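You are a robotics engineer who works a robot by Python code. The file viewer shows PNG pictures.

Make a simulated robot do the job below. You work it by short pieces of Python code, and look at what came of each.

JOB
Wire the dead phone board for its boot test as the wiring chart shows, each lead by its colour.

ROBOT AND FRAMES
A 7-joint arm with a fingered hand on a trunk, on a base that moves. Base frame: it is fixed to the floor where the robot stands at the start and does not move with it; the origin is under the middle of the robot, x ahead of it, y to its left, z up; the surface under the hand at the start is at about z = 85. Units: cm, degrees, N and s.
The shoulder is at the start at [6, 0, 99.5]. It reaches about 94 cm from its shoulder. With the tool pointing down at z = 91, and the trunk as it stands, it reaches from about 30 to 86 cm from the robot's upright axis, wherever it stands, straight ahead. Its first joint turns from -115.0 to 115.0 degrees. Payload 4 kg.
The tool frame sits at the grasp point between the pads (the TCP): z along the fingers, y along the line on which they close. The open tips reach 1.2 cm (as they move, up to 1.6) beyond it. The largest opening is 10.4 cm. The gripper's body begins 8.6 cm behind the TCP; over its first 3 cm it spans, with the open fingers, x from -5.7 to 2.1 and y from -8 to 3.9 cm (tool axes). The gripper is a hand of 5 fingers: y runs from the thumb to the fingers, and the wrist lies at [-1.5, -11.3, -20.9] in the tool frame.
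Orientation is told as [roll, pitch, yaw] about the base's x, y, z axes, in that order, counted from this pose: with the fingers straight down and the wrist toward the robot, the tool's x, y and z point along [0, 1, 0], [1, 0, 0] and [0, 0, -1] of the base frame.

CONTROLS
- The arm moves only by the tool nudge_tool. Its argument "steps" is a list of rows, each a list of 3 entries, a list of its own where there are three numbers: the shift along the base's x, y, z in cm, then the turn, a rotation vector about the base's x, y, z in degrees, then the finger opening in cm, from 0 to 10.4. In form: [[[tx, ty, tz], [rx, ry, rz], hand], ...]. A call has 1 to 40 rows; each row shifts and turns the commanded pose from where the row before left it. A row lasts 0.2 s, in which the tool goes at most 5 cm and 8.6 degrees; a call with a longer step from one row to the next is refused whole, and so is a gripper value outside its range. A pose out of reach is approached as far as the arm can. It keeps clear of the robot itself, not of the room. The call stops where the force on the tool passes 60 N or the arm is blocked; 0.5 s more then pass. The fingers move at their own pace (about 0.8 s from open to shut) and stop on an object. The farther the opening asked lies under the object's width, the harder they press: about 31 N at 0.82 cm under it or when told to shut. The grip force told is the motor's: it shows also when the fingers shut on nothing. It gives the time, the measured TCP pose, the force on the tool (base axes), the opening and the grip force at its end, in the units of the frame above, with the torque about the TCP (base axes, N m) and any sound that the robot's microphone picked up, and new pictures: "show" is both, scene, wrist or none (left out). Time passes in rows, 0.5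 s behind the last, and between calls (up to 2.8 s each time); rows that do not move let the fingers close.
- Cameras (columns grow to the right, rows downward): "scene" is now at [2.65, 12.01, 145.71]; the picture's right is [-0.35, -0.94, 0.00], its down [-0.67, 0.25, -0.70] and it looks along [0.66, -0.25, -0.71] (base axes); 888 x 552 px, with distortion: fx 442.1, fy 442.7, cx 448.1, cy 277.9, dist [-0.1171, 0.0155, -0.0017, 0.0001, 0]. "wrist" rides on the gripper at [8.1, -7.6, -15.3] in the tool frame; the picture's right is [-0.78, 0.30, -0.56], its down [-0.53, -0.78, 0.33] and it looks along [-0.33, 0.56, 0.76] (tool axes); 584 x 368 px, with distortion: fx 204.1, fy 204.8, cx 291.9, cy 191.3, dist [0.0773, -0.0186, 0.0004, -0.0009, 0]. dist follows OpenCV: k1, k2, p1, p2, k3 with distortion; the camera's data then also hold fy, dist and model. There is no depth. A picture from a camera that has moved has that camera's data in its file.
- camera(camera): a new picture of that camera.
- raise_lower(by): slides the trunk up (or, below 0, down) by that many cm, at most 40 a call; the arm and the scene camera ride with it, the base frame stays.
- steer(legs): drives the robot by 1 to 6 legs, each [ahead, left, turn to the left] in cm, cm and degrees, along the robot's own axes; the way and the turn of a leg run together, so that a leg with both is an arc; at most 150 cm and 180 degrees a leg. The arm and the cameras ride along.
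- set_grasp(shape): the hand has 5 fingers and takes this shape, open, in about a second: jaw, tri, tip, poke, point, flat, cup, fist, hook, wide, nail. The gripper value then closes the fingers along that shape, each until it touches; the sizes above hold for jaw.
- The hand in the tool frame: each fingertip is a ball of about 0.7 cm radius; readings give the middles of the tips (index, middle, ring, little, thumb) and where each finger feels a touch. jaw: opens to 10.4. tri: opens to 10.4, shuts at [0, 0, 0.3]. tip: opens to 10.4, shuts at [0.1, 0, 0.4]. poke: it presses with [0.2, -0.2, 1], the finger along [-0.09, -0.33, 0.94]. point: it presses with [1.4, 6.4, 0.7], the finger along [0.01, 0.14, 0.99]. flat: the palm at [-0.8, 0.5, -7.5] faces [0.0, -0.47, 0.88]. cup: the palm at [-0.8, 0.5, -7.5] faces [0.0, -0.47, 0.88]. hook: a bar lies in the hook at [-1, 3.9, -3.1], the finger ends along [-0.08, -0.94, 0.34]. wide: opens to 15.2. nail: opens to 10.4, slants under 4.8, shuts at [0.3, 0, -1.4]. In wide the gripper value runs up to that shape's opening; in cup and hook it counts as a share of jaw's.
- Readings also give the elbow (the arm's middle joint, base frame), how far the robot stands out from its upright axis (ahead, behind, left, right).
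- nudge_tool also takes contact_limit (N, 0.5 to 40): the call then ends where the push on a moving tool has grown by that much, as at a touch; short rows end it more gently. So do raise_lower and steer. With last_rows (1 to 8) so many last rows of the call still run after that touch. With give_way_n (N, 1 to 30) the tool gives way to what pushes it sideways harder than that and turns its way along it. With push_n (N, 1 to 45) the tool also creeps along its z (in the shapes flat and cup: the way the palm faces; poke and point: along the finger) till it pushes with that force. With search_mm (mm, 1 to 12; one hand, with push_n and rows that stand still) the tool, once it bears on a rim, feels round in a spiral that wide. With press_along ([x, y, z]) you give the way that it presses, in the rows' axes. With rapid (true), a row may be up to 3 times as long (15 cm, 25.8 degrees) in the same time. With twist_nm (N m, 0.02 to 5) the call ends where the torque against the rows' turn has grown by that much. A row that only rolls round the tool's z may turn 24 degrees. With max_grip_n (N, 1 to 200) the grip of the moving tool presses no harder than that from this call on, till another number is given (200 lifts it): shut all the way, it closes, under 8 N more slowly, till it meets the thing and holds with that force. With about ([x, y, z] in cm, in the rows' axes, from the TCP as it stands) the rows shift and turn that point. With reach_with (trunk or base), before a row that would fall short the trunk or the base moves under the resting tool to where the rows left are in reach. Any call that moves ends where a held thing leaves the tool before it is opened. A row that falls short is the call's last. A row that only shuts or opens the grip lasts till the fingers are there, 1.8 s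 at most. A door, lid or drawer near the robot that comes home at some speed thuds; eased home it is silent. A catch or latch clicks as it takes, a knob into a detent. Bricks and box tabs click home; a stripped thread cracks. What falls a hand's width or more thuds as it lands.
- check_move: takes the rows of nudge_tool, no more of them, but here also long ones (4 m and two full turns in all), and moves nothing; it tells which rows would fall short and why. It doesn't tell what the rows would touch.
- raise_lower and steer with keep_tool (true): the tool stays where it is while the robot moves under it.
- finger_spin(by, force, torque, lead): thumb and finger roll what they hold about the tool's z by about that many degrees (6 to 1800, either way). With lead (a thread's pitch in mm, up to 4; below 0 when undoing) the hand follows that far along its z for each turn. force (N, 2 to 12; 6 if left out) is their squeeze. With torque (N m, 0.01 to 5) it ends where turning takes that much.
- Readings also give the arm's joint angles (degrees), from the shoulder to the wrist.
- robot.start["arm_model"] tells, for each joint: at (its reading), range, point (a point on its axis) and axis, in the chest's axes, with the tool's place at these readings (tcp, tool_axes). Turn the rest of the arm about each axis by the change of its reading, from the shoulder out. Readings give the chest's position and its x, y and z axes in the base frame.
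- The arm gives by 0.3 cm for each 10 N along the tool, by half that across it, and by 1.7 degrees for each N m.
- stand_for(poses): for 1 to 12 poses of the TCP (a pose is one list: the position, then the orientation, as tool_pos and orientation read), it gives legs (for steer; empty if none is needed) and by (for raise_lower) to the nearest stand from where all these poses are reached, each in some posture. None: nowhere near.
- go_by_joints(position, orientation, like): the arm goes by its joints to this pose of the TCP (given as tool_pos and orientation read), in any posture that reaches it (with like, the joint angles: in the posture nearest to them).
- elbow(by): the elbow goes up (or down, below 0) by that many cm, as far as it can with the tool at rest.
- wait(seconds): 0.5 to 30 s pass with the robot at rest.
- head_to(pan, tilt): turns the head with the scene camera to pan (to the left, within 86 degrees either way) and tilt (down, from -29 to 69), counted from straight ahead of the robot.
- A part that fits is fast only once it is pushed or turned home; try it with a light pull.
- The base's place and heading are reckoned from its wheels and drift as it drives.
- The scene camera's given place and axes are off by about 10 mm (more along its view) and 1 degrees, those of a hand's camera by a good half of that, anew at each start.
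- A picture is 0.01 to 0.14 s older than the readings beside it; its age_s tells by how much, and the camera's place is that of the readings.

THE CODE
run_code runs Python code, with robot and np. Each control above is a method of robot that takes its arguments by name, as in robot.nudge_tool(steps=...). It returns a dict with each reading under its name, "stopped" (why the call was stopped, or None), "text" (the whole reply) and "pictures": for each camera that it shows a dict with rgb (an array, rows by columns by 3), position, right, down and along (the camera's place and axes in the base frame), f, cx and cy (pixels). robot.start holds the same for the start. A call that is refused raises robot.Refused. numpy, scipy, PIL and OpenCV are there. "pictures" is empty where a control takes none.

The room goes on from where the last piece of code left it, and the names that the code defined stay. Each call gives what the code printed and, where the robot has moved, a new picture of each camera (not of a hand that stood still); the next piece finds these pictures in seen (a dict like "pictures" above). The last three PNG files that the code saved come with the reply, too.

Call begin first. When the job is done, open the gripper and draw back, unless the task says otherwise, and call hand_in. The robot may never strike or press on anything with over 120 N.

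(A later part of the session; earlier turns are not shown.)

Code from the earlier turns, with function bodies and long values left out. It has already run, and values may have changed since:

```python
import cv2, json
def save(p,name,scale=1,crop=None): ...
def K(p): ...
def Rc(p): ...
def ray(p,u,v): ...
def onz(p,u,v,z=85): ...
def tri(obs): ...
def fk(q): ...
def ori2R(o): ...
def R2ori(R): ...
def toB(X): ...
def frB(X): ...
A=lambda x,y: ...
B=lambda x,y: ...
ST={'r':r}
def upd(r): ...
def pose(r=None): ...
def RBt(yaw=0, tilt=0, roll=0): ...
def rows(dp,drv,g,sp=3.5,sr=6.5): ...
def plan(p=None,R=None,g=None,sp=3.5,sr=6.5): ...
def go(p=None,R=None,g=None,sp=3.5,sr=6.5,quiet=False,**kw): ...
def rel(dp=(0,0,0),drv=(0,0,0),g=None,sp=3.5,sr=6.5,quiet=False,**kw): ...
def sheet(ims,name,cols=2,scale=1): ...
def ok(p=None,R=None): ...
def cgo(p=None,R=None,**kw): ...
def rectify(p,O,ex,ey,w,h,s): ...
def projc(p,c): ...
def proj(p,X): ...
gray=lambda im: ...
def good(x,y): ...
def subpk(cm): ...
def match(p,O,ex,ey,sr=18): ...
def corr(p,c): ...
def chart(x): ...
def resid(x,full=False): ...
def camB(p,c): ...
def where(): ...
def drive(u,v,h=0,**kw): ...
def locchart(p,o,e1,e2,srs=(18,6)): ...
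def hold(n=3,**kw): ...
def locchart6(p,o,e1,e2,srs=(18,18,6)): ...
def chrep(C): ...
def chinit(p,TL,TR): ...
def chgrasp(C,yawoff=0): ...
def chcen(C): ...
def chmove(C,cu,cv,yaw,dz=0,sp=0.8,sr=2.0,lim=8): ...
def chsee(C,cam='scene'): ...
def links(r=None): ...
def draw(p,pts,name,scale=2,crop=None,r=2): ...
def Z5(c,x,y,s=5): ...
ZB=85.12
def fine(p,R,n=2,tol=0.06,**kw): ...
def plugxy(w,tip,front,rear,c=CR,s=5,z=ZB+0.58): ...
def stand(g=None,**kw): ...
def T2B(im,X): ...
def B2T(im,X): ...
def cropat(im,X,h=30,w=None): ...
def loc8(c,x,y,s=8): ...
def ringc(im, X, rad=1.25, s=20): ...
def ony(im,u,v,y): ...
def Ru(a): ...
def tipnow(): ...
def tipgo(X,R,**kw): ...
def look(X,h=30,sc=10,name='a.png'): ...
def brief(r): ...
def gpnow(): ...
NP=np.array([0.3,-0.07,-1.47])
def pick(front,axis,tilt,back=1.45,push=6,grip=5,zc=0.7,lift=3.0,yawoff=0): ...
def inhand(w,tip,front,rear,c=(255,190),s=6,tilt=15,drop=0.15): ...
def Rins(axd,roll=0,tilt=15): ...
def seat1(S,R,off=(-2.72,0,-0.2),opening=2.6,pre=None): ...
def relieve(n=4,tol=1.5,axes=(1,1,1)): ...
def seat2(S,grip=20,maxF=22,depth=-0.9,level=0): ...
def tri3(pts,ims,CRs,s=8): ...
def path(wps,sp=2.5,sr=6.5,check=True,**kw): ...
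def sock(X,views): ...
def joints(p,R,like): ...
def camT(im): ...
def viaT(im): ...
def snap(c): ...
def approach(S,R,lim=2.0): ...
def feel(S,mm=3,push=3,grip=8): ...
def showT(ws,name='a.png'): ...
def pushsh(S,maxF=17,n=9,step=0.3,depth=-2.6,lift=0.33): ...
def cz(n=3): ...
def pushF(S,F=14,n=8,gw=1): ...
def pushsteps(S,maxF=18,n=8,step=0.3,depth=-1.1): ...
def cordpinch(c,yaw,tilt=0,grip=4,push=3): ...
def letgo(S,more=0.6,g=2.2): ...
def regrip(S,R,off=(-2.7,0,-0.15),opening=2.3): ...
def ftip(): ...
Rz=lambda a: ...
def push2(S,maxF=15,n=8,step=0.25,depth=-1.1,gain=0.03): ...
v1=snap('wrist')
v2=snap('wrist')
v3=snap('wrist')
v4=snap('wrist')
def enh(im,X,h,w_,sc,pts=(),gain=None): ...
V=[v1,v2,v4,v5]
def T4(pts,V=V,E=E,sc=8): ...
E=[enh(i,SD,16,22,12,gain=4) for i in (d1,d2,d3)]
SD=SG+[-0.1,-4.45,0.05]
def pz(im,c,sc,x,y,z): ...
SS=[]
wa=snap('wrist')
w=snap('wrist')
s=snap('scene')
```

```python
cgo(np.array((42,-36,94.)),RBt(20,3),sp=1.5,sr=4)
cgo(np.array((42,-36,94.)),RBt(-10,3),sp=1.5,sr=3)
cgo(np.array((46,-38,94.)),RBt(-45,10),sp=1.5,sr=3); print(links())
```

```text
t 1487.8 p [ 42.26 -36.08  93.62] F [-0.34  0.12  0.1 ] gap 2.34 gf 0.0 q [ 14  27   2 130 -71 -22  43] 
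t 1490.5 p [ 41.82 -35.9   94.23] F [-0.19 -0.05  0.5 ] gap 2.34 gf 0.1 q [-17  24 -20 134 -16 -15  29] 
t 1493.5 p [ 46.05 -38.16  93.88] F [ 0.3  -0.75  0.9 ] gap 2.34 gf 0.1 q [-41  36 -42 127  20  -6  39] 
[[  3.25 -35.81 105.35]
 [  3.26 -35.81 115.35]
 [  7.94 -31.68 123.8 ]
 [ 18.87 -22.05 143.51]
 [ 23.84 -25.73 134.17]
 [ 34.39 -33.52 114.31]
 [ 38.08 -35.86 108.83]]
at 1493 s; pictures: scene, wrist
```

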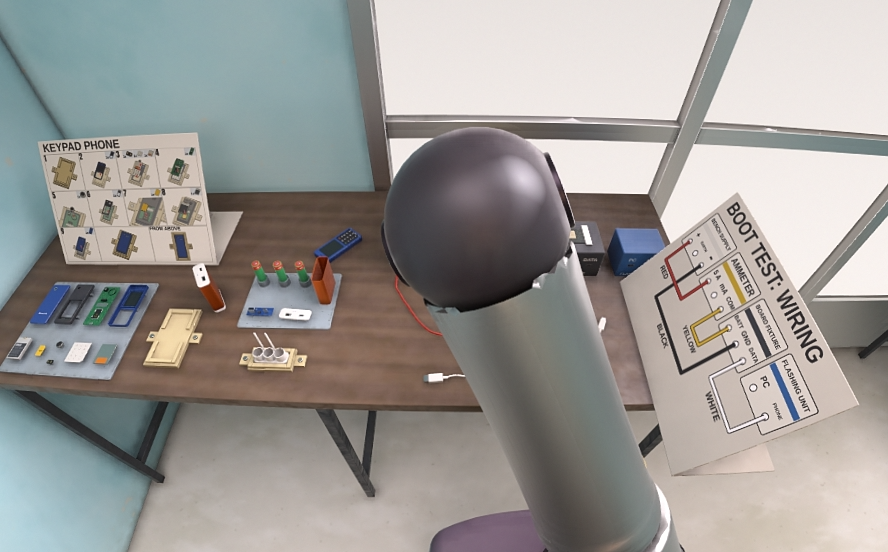

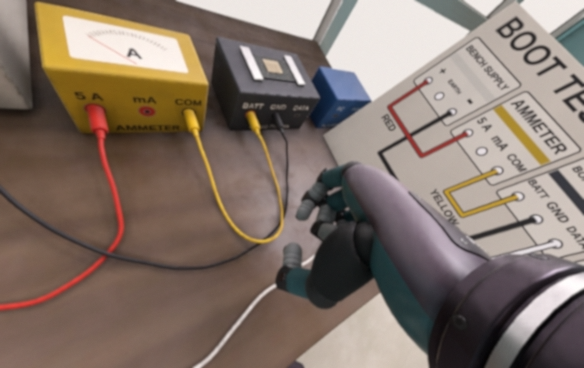

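```python
print(w['tool'] if 'tool' in w else None)
pT,RT=w['tool']
for n,a,b in [('thumb tip',(292,252.5),(380+708/3,200+339/3)),('IP',(284,278),(380+745/3,200+343/3)),('MCP',(322,292),(380+762/3,200+290/3)),('idx tip',(302,213),(380+650/3,200+333/3)),('idx DIP',(308,200),(380+625/3,200+328/3)),('idx PIP',(324,178),(380+612/3,200+298/3))]:
    X,e=tri([(w,*a),(s,*b)]); print(n,RT.T@(X-pT),e)
```

```text
(array([ 51.51, -51.81,  88.85]), array([[-0.98,  0.21, -0.05],
       [ 0.21,  0.98,  0.02],
       [ 0.05,  0.01, -1.  ]]))
thumb tip [ 0.29 -2.01 -1.55] [1.4, 0.6]
IP [ 0.7  -4.21 -2.18] [1.7, 0.6]
MCP [-0.89 -4.53 -5.16] [3.7, 1.2]
idx tip [ 0.45  1.78 -1.48] [1.4, 0.7]
idx DIP [ 0.27  3.42 -1.46] [1.8, 0.9]
idx PIP [ 0.48  4.84 -3.95] [1.1, 0.5]
at 1493 s; pictures: none, as the robot has not moved
```

```python
drive(5,-35,0,keep_tool=True); print(links())
cgo(np.array((50,-41,89.)),RBt(-45,20),sp=1.5,sr=3); v1=snap('wrist')
cgo(np.array((55,-52,89.5)),RBt(-35,22),sp=1,sr=2.5,contact_limit=3); v2=snap('wrist')
cgo(np.array((53,-51,88.)),RBt(-85,20),sp=1,sr=2.5,contact_limit=3); v3=snap('wrist')
cgo(np.array((55,-52,90.)),RBt(-90,15),sp=1,sr=2.5,contact_limit=3); v4=snap('wrist')
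V=[v1,v2,v3,v4]
E=[enh(i,SD,18,26,12,gain=4) for i in V]
sheet([e[0] for e in E],'a.png',2); print([e[1] for e in E])
```

```text
base (array([  5.14, -35.37]), -0.09999999999999964) None
[[ 10.97 -34.98 105.36]
 [ 10.97 -34.97 115.36]
 [ 14.67 -31.31 124.49]
 [ 23.29 -22.79 145.79]
 [ 26.75 -26.22 135.7 ]
 [ 34.09 -33.5  114.27]
 [ 37.77 -35.85 108.79]]
t 1498.2 p [ 50.07 -40.99  89.22] F [ 0.81 -0.71  0.2 ] gap 2.34 gf 0.0 q [-11  40 -22 136  -2 -33  53] 
t 1504.1 p [ 55.18 -52.13  89.38] F [ 0.59 -0.26 -0.2 ] gap 2.34 gf 0.1 q [ 19  43 -14 120 -44 -32  64] 
t 1509.6 p [ 52.99 -50.97  88.01] F [-0.5  -0.45  0.7 ] gap 2.34 gf 0.0 q [-27  54 -42 122  31  -9  66] 
t 1511.2 p [ 54.92 -52.11  89.98] F [0.26 0.17 0.2 ] gap 2.34 gf 0.1 q [-34  58 -54 114  33  10  67] 
[(279, 97, 331, 133), (232, 140, 284, 176), (147, 150, 199, 186), (155, 181, 207, 217)]
at 1511 s; pictures: scene, wrist, a.png
```

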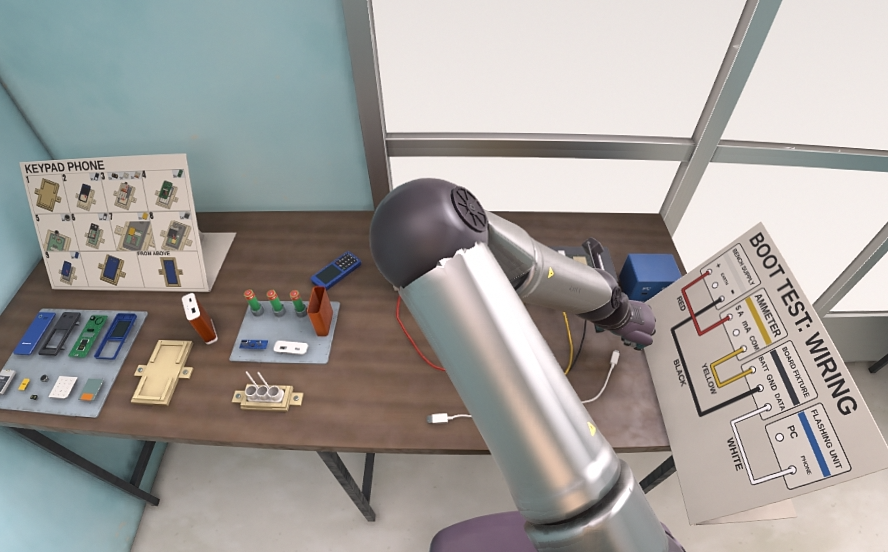

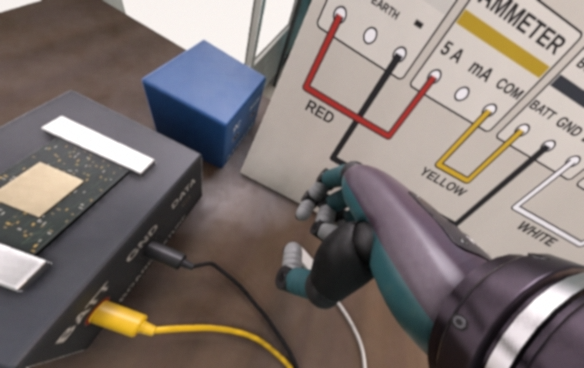

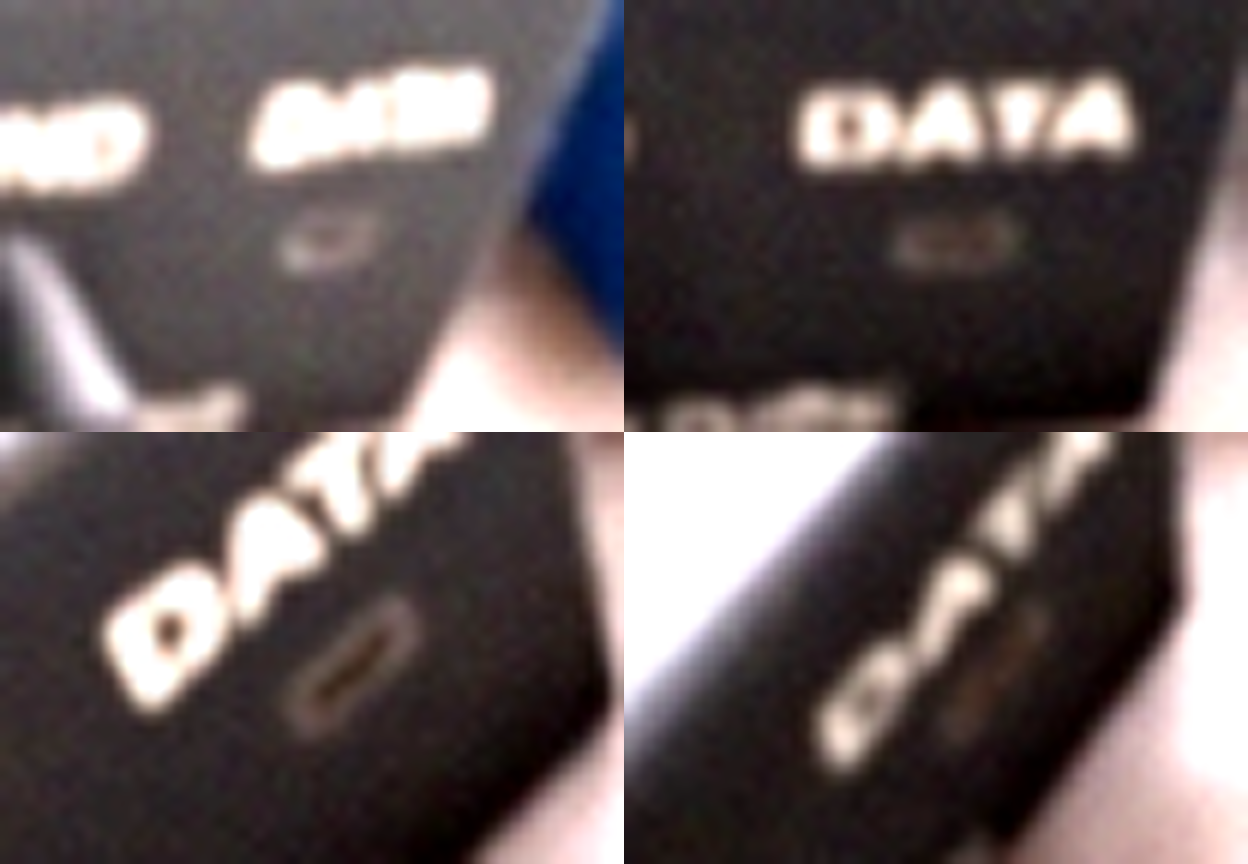

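```python
pts=[(329,240),(955-624,243),(353,667-432),(997-624,672-432)]
X,e=T4(pts,V,E,12); print(X,e)
for im,e_,pt in zip(V,E,pts): print(pz(im,e_[1],12,*pt,88.72))
print([pz(v3,E[2][1],12,x,y-432,88.72) for x,y in [(300,728),(408,607),(318,704),(388,630)]])
R=RBt(-112,15); c=np.array([51.2,-52,ZB+.7])
cgo(c+[-2,1.5,4]-R@NP,R,sp=1,sr=3,contact_limit=2.5)
w=snap('wrist'); c1=cropat(w,c,45,55); print(c1); save(draw(w,[],None,10,c1),'a.png')
```

```text
[ 64.84 -51.48  88.86] [0.5, 0.1, 0.6, 0.9]
[ 64.97 -51.53  88.72]
[ 64.95 -51.51  88.72]
[ 64.96 -51.59  88.72]
[ 64.81 -51.57  88.72]
[array([ 64.91, -50.97,  88.72]), array([ 65.  , -52.25,  88.72]), array([ 64.94, -51.2 ,  88.72]), array([ 64.98, -52.  ,  88.72])]
t 1514.1 p [ 49.24 -50.51  88.2 ] F [ 0.49 -0.28  0.7 ] gap 2.34 gf 0.1 q [-46  70 -62 116  39  28  88] 
(208, 182, 318, 272)
at 1514 s; pictures: scene, wrist, a.png
```

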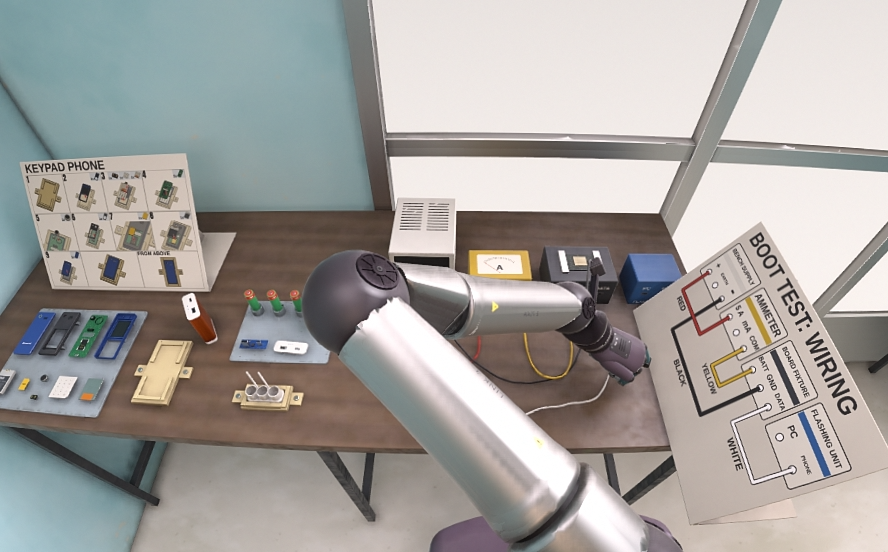

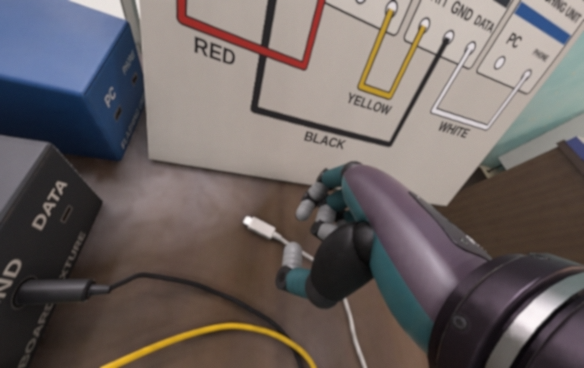

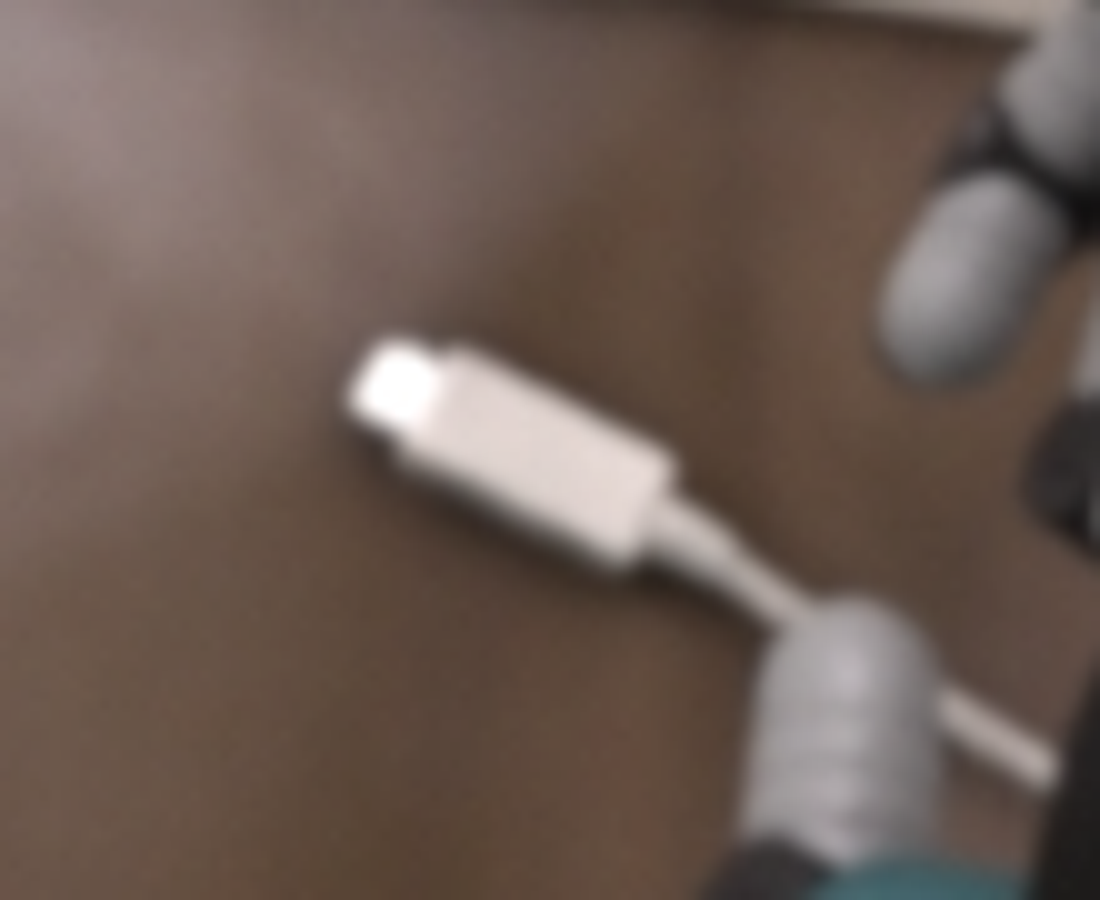

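```python
SD=np.array([64.93,-51.55,88.74])
Q=[pz(w,c1,10,x,y,ZB+z) for x,y,z in [(457,347,.68),(678,467,.68),(622,566,.68),(401,453,.68),(392,340,.45),(349,402,.45)]]
for q in Q: print(q)
front=(Q[0]+Q[3])/2; rear=(Q[1]+Q[2])/2; print(np.linalg.norm(front-rear),np.degrees(np.arctan2(*(front-rear)[[1,0]])))
W=pick(front,front-rear,tilt=15,back=1.55,push=5,grip=7,lift=3.3)
```

```text
[ 52.31 -53.2   85.8 ]
[ 49.95 -51.99  85.8 ]
[ 50.59 -50.92  85.8 ]
[ 52.86 -52.03  85.8 ]
[ 52.95 -53.33  85.57]
[ 53.36 -52.63  85.57]
2.589043620834094 -26.59532138514995
t 1518.1 p [ 51.21 -52.08  84.5 ] F [ 0.52 -0.38 -0.6 ] gap 2.34 gf 0.0 q [-41  76 -59 109  42  30  92] 
t 1520.5 p [ 51.1  -52.03  84.32] F [-0.83  0.53  4.81] gap 2.33 gf 0.1 q [-41  76 -59 109  42  30  92]  touch: [[-0.2, 1.43, -0.77], -, -, -, [-0.18, -2.05, -0.67]]
pinch pt err [-0.16 -0.01 -0.  ]
t 1522.6 p [ 51.27 -51.97  84.37] F [-0.15  1.05  4.7 ] gap 0.84 gf 7.2 q [-41  77 -59 109  42  30  92]  touch: [[-0.04, 0.56, -0.91], -, -, -, [0.05, -0.8, -1.06]]
t 1524.0 p [ 51.22 -52.05  87.31] F [ 0.37 -0.21 -0.1 ] gap 0.83 gf 2.8 q [-42  73 -62 111  39  32  91]  touch: [[0.21, 0.43, -1.18], -, -, -, [0.25, -0.74, -1.36]]
[0.31, 1.03, -1.29] [0.33, -1.26, -1.48]
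at 1524 s; pictures: scene, wrist, a.png
```

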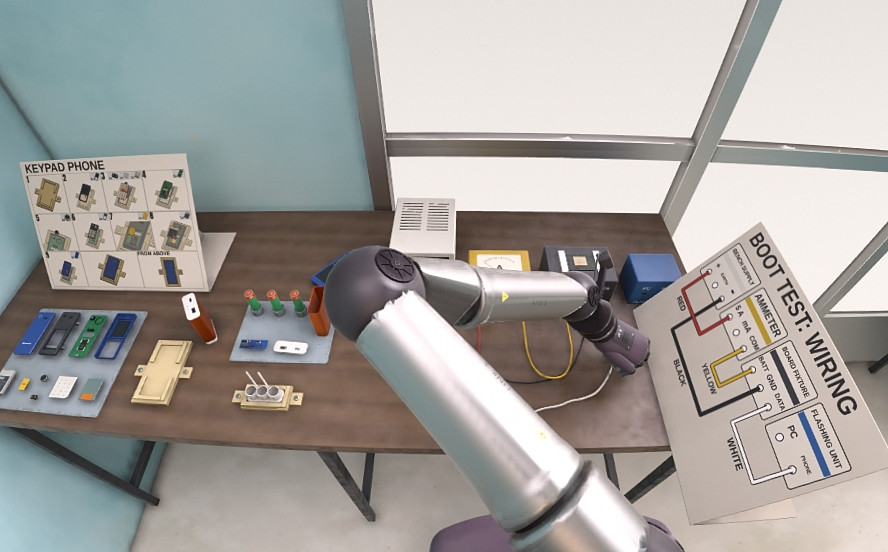

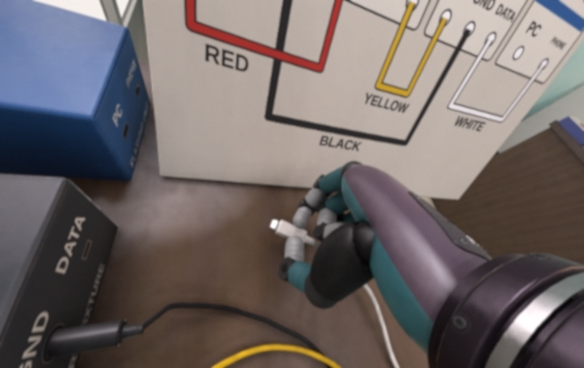

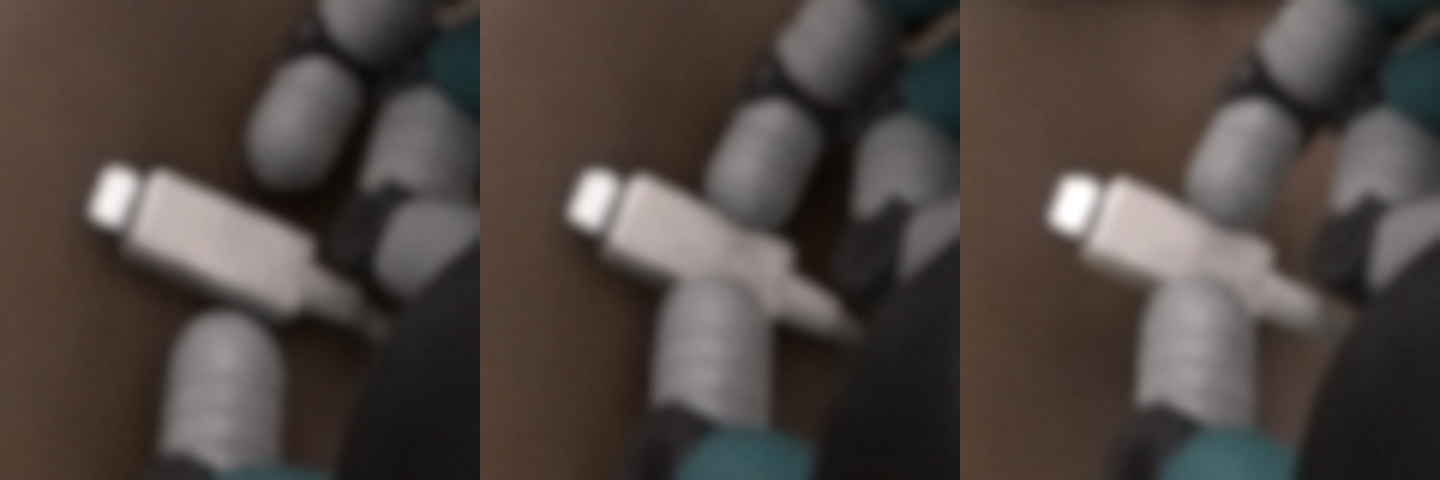

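```python
def usbhand(w0,w1,pts,hz,delta=0.1,c=(255,190),sc=6):
    # pts: pixel points in picture w1 ; hz: their heights above the bench while the plug lay flat at w0
    p0,R0_=w0['tool']; n=R0_.T@np.array([0,0,1.]); wt=camT(w1); out=[]
    for (x,y),h in zip(pts,hz):
        o,d=ray(wt,c[0]+(x+.5)/sc-.5,c[1]+(y+.5)/sc-.5)
        k=ZB+h-delta-p0[2]
        out.append(o+d*(k-o@n)/(d@n))
    return out,n
o0,n=usbhand(W[1],W[1],[(100,194),(160,173),(124,240),(315,245)],[.45,.68,.68,.68],0); print(o0)
o,n=usbhand(W[1],W[2],[(98.5,201),(160,178),(124,245),(313,244)],[.45,.68,.68,.68],0.1); print(o,n)
TIP=o[0]-n*0.12; AXD=(o[1]-o[3])/np.linalg.norm(o[1]-o[3]); print(TIP,AXD,(o0[1]-o0[3])/np.linalg.norm(o0[1]-o0[3]))
AXD=AXD+(o0[1]-o0[3])/np.linalg.norm(o0[1]-o0[3]); AXD/=np.linalg.norm(AXD)
Ri=Rins(AXD,3)
tipgo(SD+[-7,0,0.1],Ri,sp=0.5,sr=1.5,contact_limit=2.5); wa=snap('wrist')
e2=enh(wa,SD,16,20,12,[SD],gain=4)
tipgo(SD+[-2,0,0],Ri,sp=0.4,sr=2,contact_limit=2.5)
w=snap('wrist'); 
sheet([draw(i,[],None,6,(255,190,335,270)) for i in (W[2],wa,w)],'a.png',3); save(e2[0],'b.png'); print(tipnow()-SD)
```

```text
[array([ 2.55, -0.08, -0.55]), array([ 1.94,  0.51, -0.95]), array([ 2.09, -0.67, -0.91]), array([-0.56,  0.49, -1.64])]
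[array([ 2.49, -0.14, -0.46]), array([ 1.88,  0.49, -0.87]), array([ 2.02, -0.7 , -0.82]), array([-0.59,  0.54, -1.54])] [ 0.26 -0.01 -0.96]
[ 2.46 -0.14 -0.34] [ 0.96 -0.02  0.26] [0.96 0.01 0.26]
t 1528.1 p [ 55.69 -51.67  87.97] F [ 0.33  0.71 -0.4 ] gap 0.86 gf 2.8 q [-31  60 -50 113  34  10  67]  touch: [[0.23, 0.4, -1.15], -, -, -, [0.18, -0.81, -1.29]]
t 1531.2 p [ 60.42 -51.64  87.61] F [-0.73  0.01 -0.1 ] gap 0.91 gf 2.5 q [-30  64 -51 103  35  16  69]  touch: [[0.18, 0.49, -1.1], -, -, -, [0.06, -0.79, -1.27]]
[-2.22 -0.03 -0.14]
at 1531 s; pictures: scene, wrist, a.png, b.png
```

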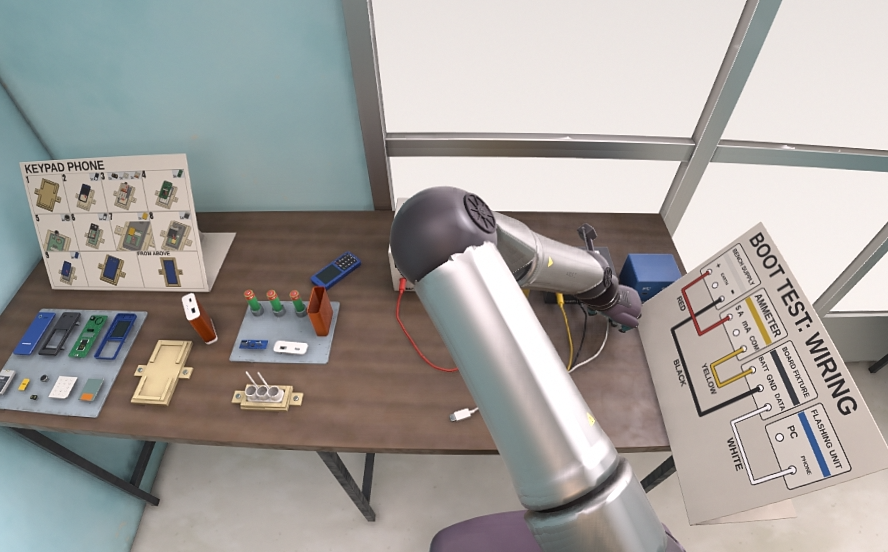

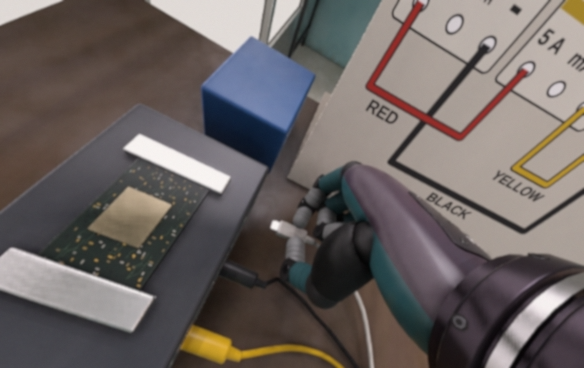

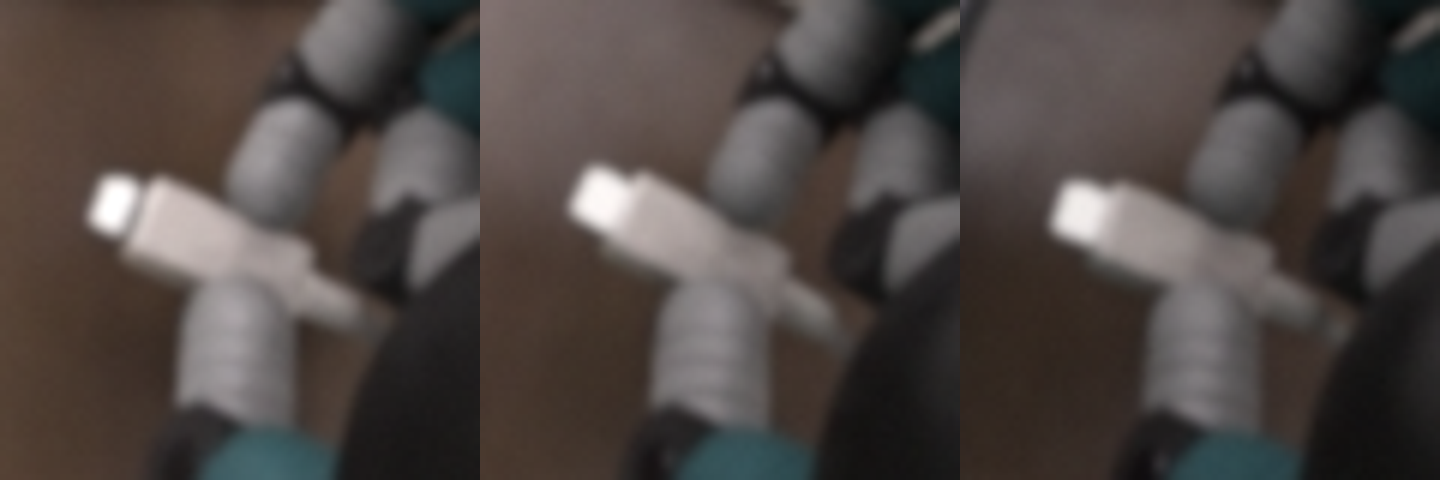

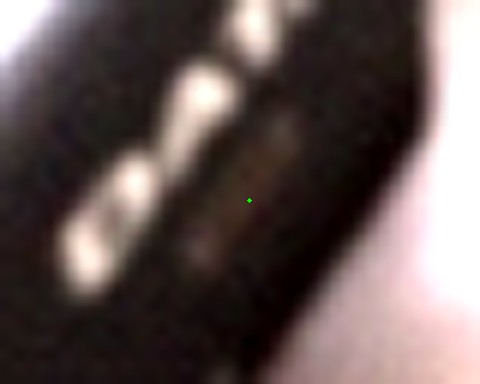

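```python
ws=[snap('wrist') for i in range(4)]
def avg(ws):
    d=dict(ws[0]); d['rgb']=np.mean([np.asarray(x['rgb'],float) for x in ws],0); return d
wv=avg(ws)
def gam(im,crop,sc,g=0.7):
    a=np.asarray(im['rgb'],float)[crop[1]:crop[3],crop[0]:crop[2]]; a=255*(a/255)**g
    return cv2.resize(np.clip(a,0,255).astype(np.uint8),None,fx=sc,fy=sc,interpolation=cv2.INTER_LANCZOS4)
sheet([gam(i,(262,208,318,252),14) for i in (W[1],W[2],wa,wv)],'a.png',2)
```

```text
at 1531 s; pictures: a.png
```

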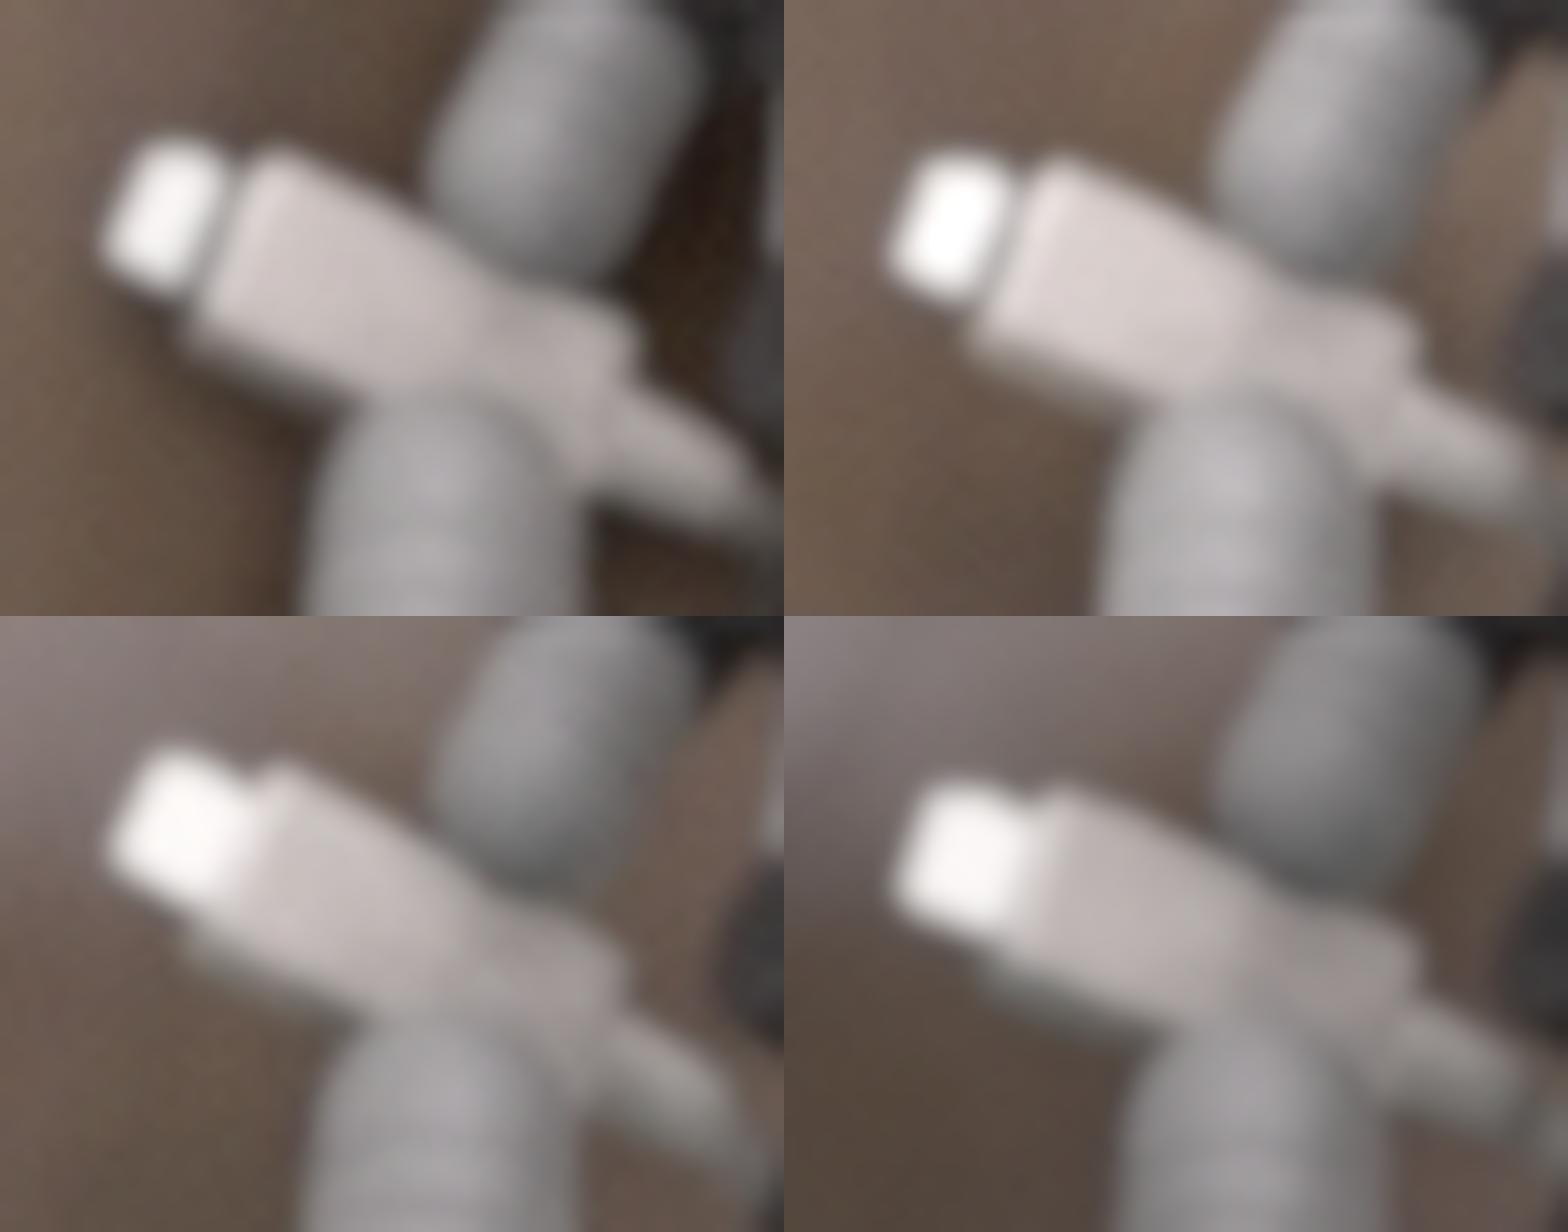

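```python
o,n=usbhand(W[1],wv,[(915-784,836-616)],[.45],0.17,c=(262,208),sc=14); print(o)
TIP=o[0]-n*0.12
Ri=Rins(AXD,2)
tipgo(SD+[-1.2,0,0],Ri,sp=0.3,sr=2,contact_limit=2.5)
def approach2(S,lim=1.5,depth=0.45):
    d=S+[-0.55,0,0]-tipnow(); rel(d,sp=0.2,quiet=True,contact_limit=3)
    d=S-tipnow(); print('pre',-d)
    r=rel([d[0]+depth,d[1]*0.6,d[2]*0.6],sp=0.06,contact_limit=lim); print('tip',tipnow()-S)
    return snap('wrist')
w=approach2(SD)
sheet([gam(i,(252,200,322,256),11) for i in (wv,w)],'a.png',2)
```

```text
[array([ 2.47, -0.13, -0.39])]
t 1532.5 p [ 61.66 -51.6   87.86] F [ 0.22 -0.04 -0.4 ] gap 0.74 gf 2.7 q [-31  66 -53 101  34  18  71]  touch: [[0.02, 0.32, -0.8], -, -, -, [-0.05, -0.83, -0.83]]
pre [-0.74  0.08  0.1 ]
t 1537.0 p [ 62.75 -51.77  87.84] F [-0.18  0.68 -0.8 ] gap 0.73 gf 2.7 q [-31  67 -54  98  34  20  71] stopped in row 14: the force on the tool changed by as much as was asked touch: [[0.06, 0.35, -0.87], -, -, -, [-0.1, -0.7, -0.71]]
tip [ 0.1  -0.15  0.01]
at 1537 s; pictures: scene, wrist, a.png
```

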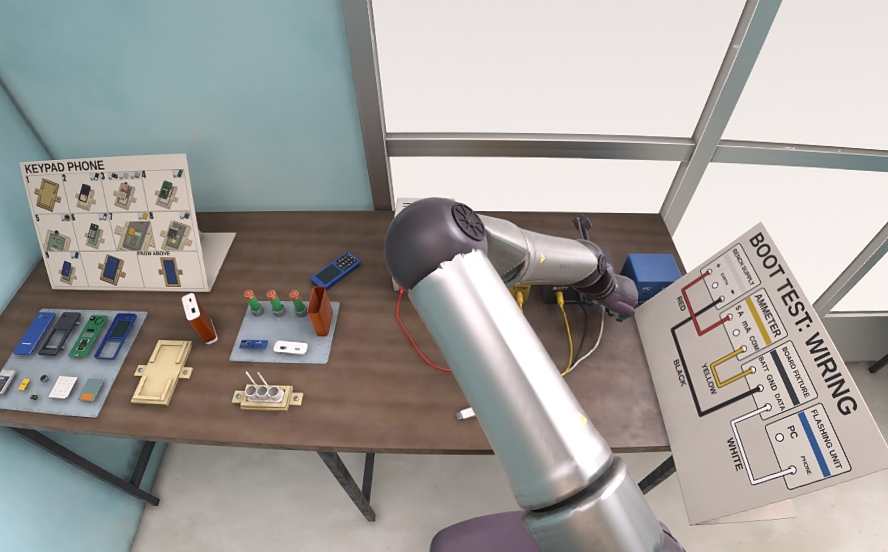

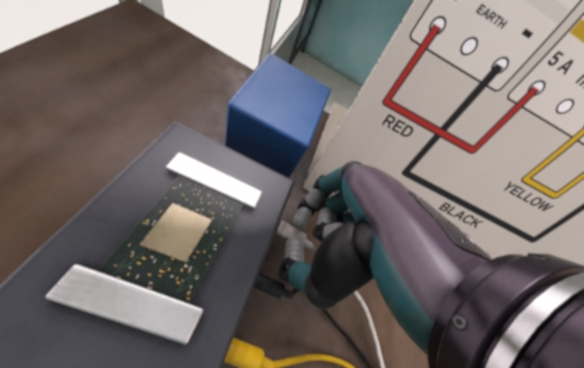

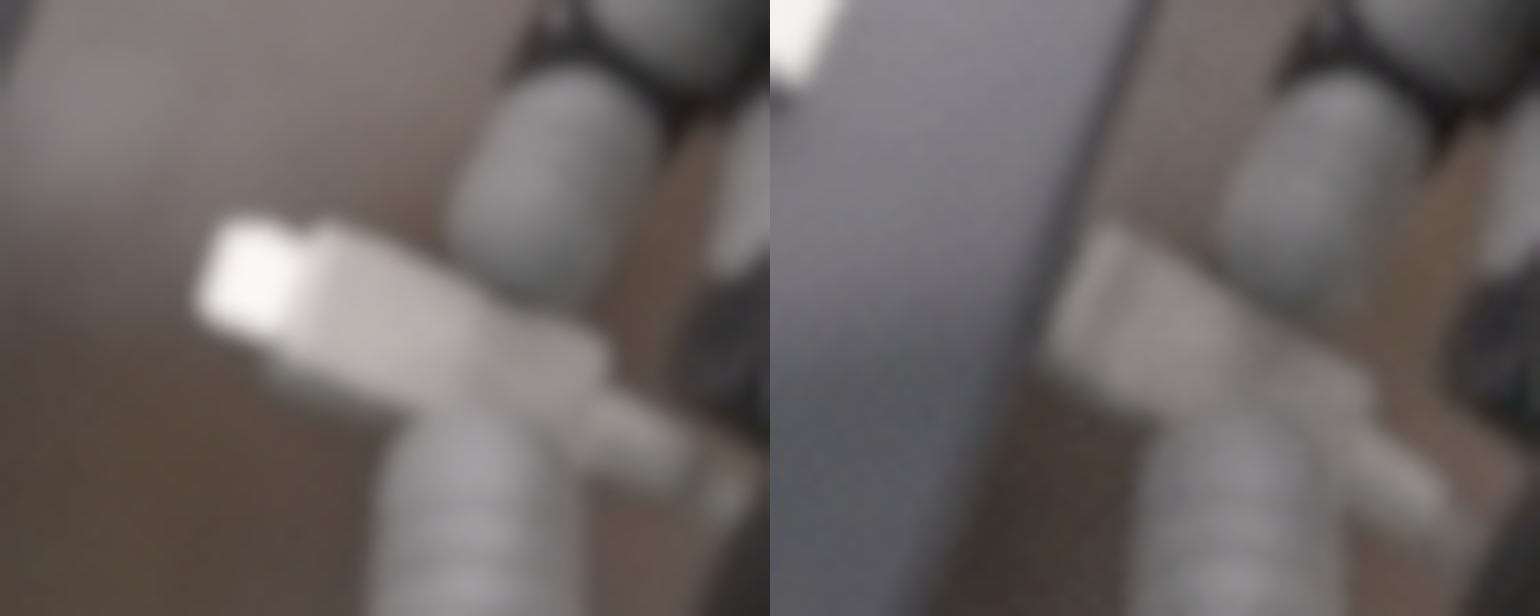

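```python
rel([-1.5,0,0],sp=0.3); wa=snap('wrist')
p,R=pose()
r=go([56,-51.8,86.0],Ru(-2)@R,sp=0.5,sr=1); wb=snap('wrist')
r=rel([-1,0,-2],sp=0.2,contact_limit=1.5)
rel([0,0,0.1],g=2.3,quiet=True); hold(2); rel([0,0,3],sp=0.6,quiet=True)
cgo(np.array([51.5,-50.3,88.]),RBt(-95,5),sp=1,sr=3,contact_limit=2.5)
w=snap('wrist'); c1=cropat(w,[55,-51.8,85.5],45,55); print(c1); save(draw(w,[],None,10,c1),'a.png')
sheet([gam(i,(252,200,322,256),8) for i in (wa,wb)],'b.png',2)
```

```text
t 1538.4 p [ 61.36 -51.65  87.74] F [ 0.04  0.63 -0.3 ] gap 0.73 gf 2.8 q [-31  66 -53 102  34  18  71]  touch: [[-0.02, 0.41, -0.8], -, -, -, [-0.19, -0.76, -0.74]]
t 1541.1 p [ 55.91 -51.72  86.06] F [ 0.38  0.52 -0.1 ] gap 0.73 gf 2.7 q [-32  64 -49 112  36   8  69]  touch: [[-0.01, 0.37, -0.76], -, -, -, [-0.17, -0.8, -0.69]]
t 1543.8 p [ 55.15 -51.8   84.7 ] F [ 0.35  0.61 -0.1 ] gap 0.66 gf 3.4 q [-32  66 -48 112  36   5  70] stopped in row 11: the force on the tool changed by as much as was asked touch: [[0.13, 0.47, -0.83], -, -, -, [-0.18, -0.78, -0.81]]
t 1545.3 p [ 55.2  -51.84  84.65] F [-0.02 -0.12 -0.18] gap 2.34 gf 0.1 q [-32  66 -48 112  36   5  70] 
t 1549.2 p [ 51.58 -50.2   88.02] F [-0.17 -0.15  0.1 ] gap 2.34 gf 0.1 q [-40  65 -58 113  32  24  72] 
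(197, 169, 307, 259)
at 1549 s; pictures: scene, wrist, a.png, b.png
```

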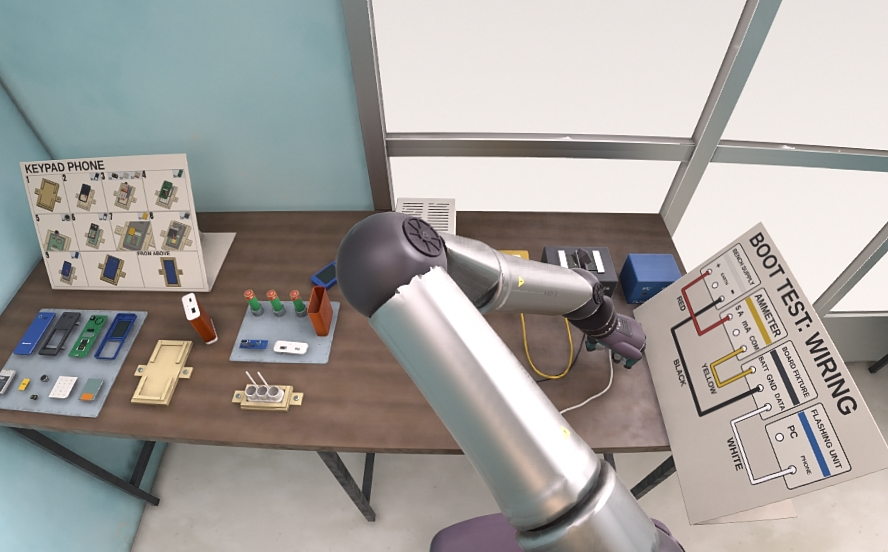

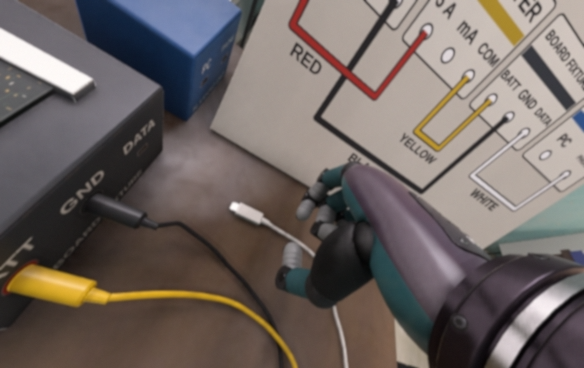

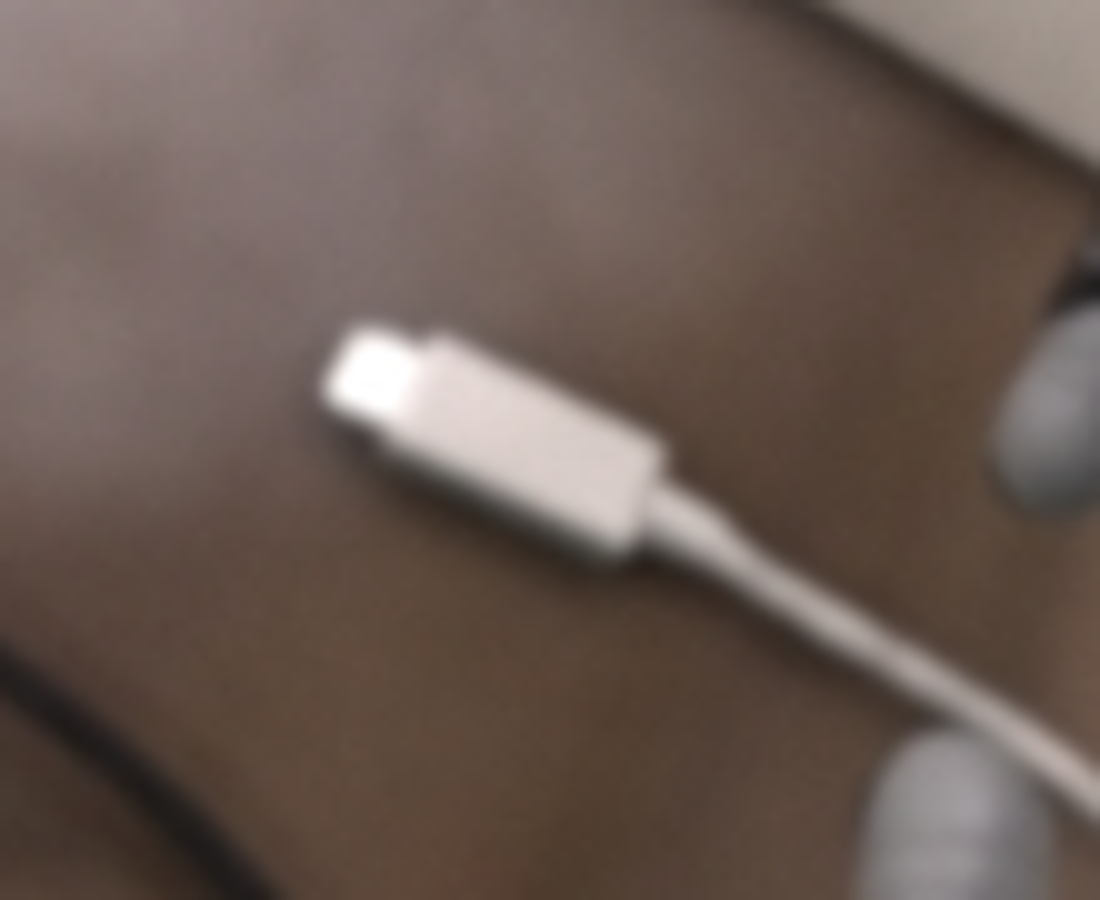

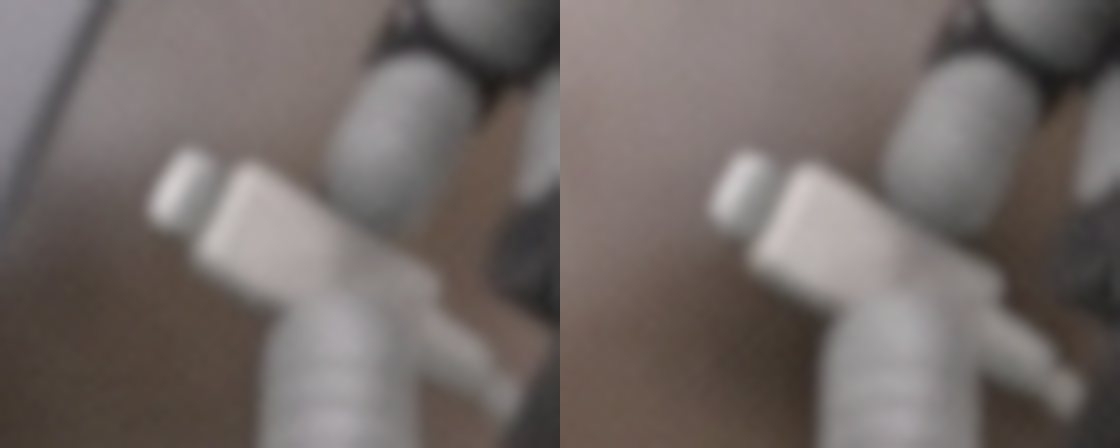

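```python
Q=[pz(w,c1,10,x,y,ZB+z) for x,y,z in [(440,335,.68),(668,450,.68),(616,546,.68),(385,432,.68),(363,328,.45),(322,393,.45)]]
front=(Q[0]+Q[3])/2; rear=(Q[1]+Q[2])/2; ax=(front-rear)/np.linalg.norm(front-rear); yaw=np.degrees(np.arctan2(ax[1],ax[0])); print(front,rear,yaw)
rel([0,0,2],quiet=True)
r=upd(robot.set_grasp(shape='tri')); rel(g=2.4,quiet=True); r=hold(3); print(r['fingertips'])
R=RBt(yaw-90,0); c=front-ax*1.2; c[2]=ZB
ft=np.array(r['fingertips']); mid=np.array([0,(ft[0,1]+ft[4,1])/2,0.4]); print(mid)
cgo(c+[0,0,3]-R@mid,R,sp=1,sr=3,contact_limit=2.5)
go(c+[0,0,1.1]-R@mid,R,sp=0.4,contact_limit=2.5)
w=snap('wrist'); save(draw(w,[c+[0,0,.68]],None,7,(235,180,345,290)),'a.png')
```

```text
[ 56.74 -51.77  85.8 ] [ 54.18 -51.64  85.8 ] -2.9041610524894432
t 1553.4 p [ 51.36 -50.26  89.95] F [-0.3   0.01  0.18] gap 2.31 gf 0.0 q [-41  62 -60 114  30  26  71] 
[[0.85, 1.9, 0.42], [-0.87, 1.93, 0.37], [-2.51, -0.76, -5.47], [-3.6, -0.82, -6.14], [0.03, -2.03, 0.36]]
[ 0.   -0.06  0.4 ]
t 1555.8 p [ 55.75 -51.85  88.48] F [-0.04 -0.22  0.2 ] gap 2.31 gf 0.0 q [-35  68 -58 101  28  34  70] 
t 1557.2 p [ 55.26 -51.57  86.57] F [ 0.44  1.05 -0.9 ] gap 2.31 gf 0.1 q [-34  69 -57 101  29  32  70]
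at 1557 s; pictures: scene, wrist, a.png
```

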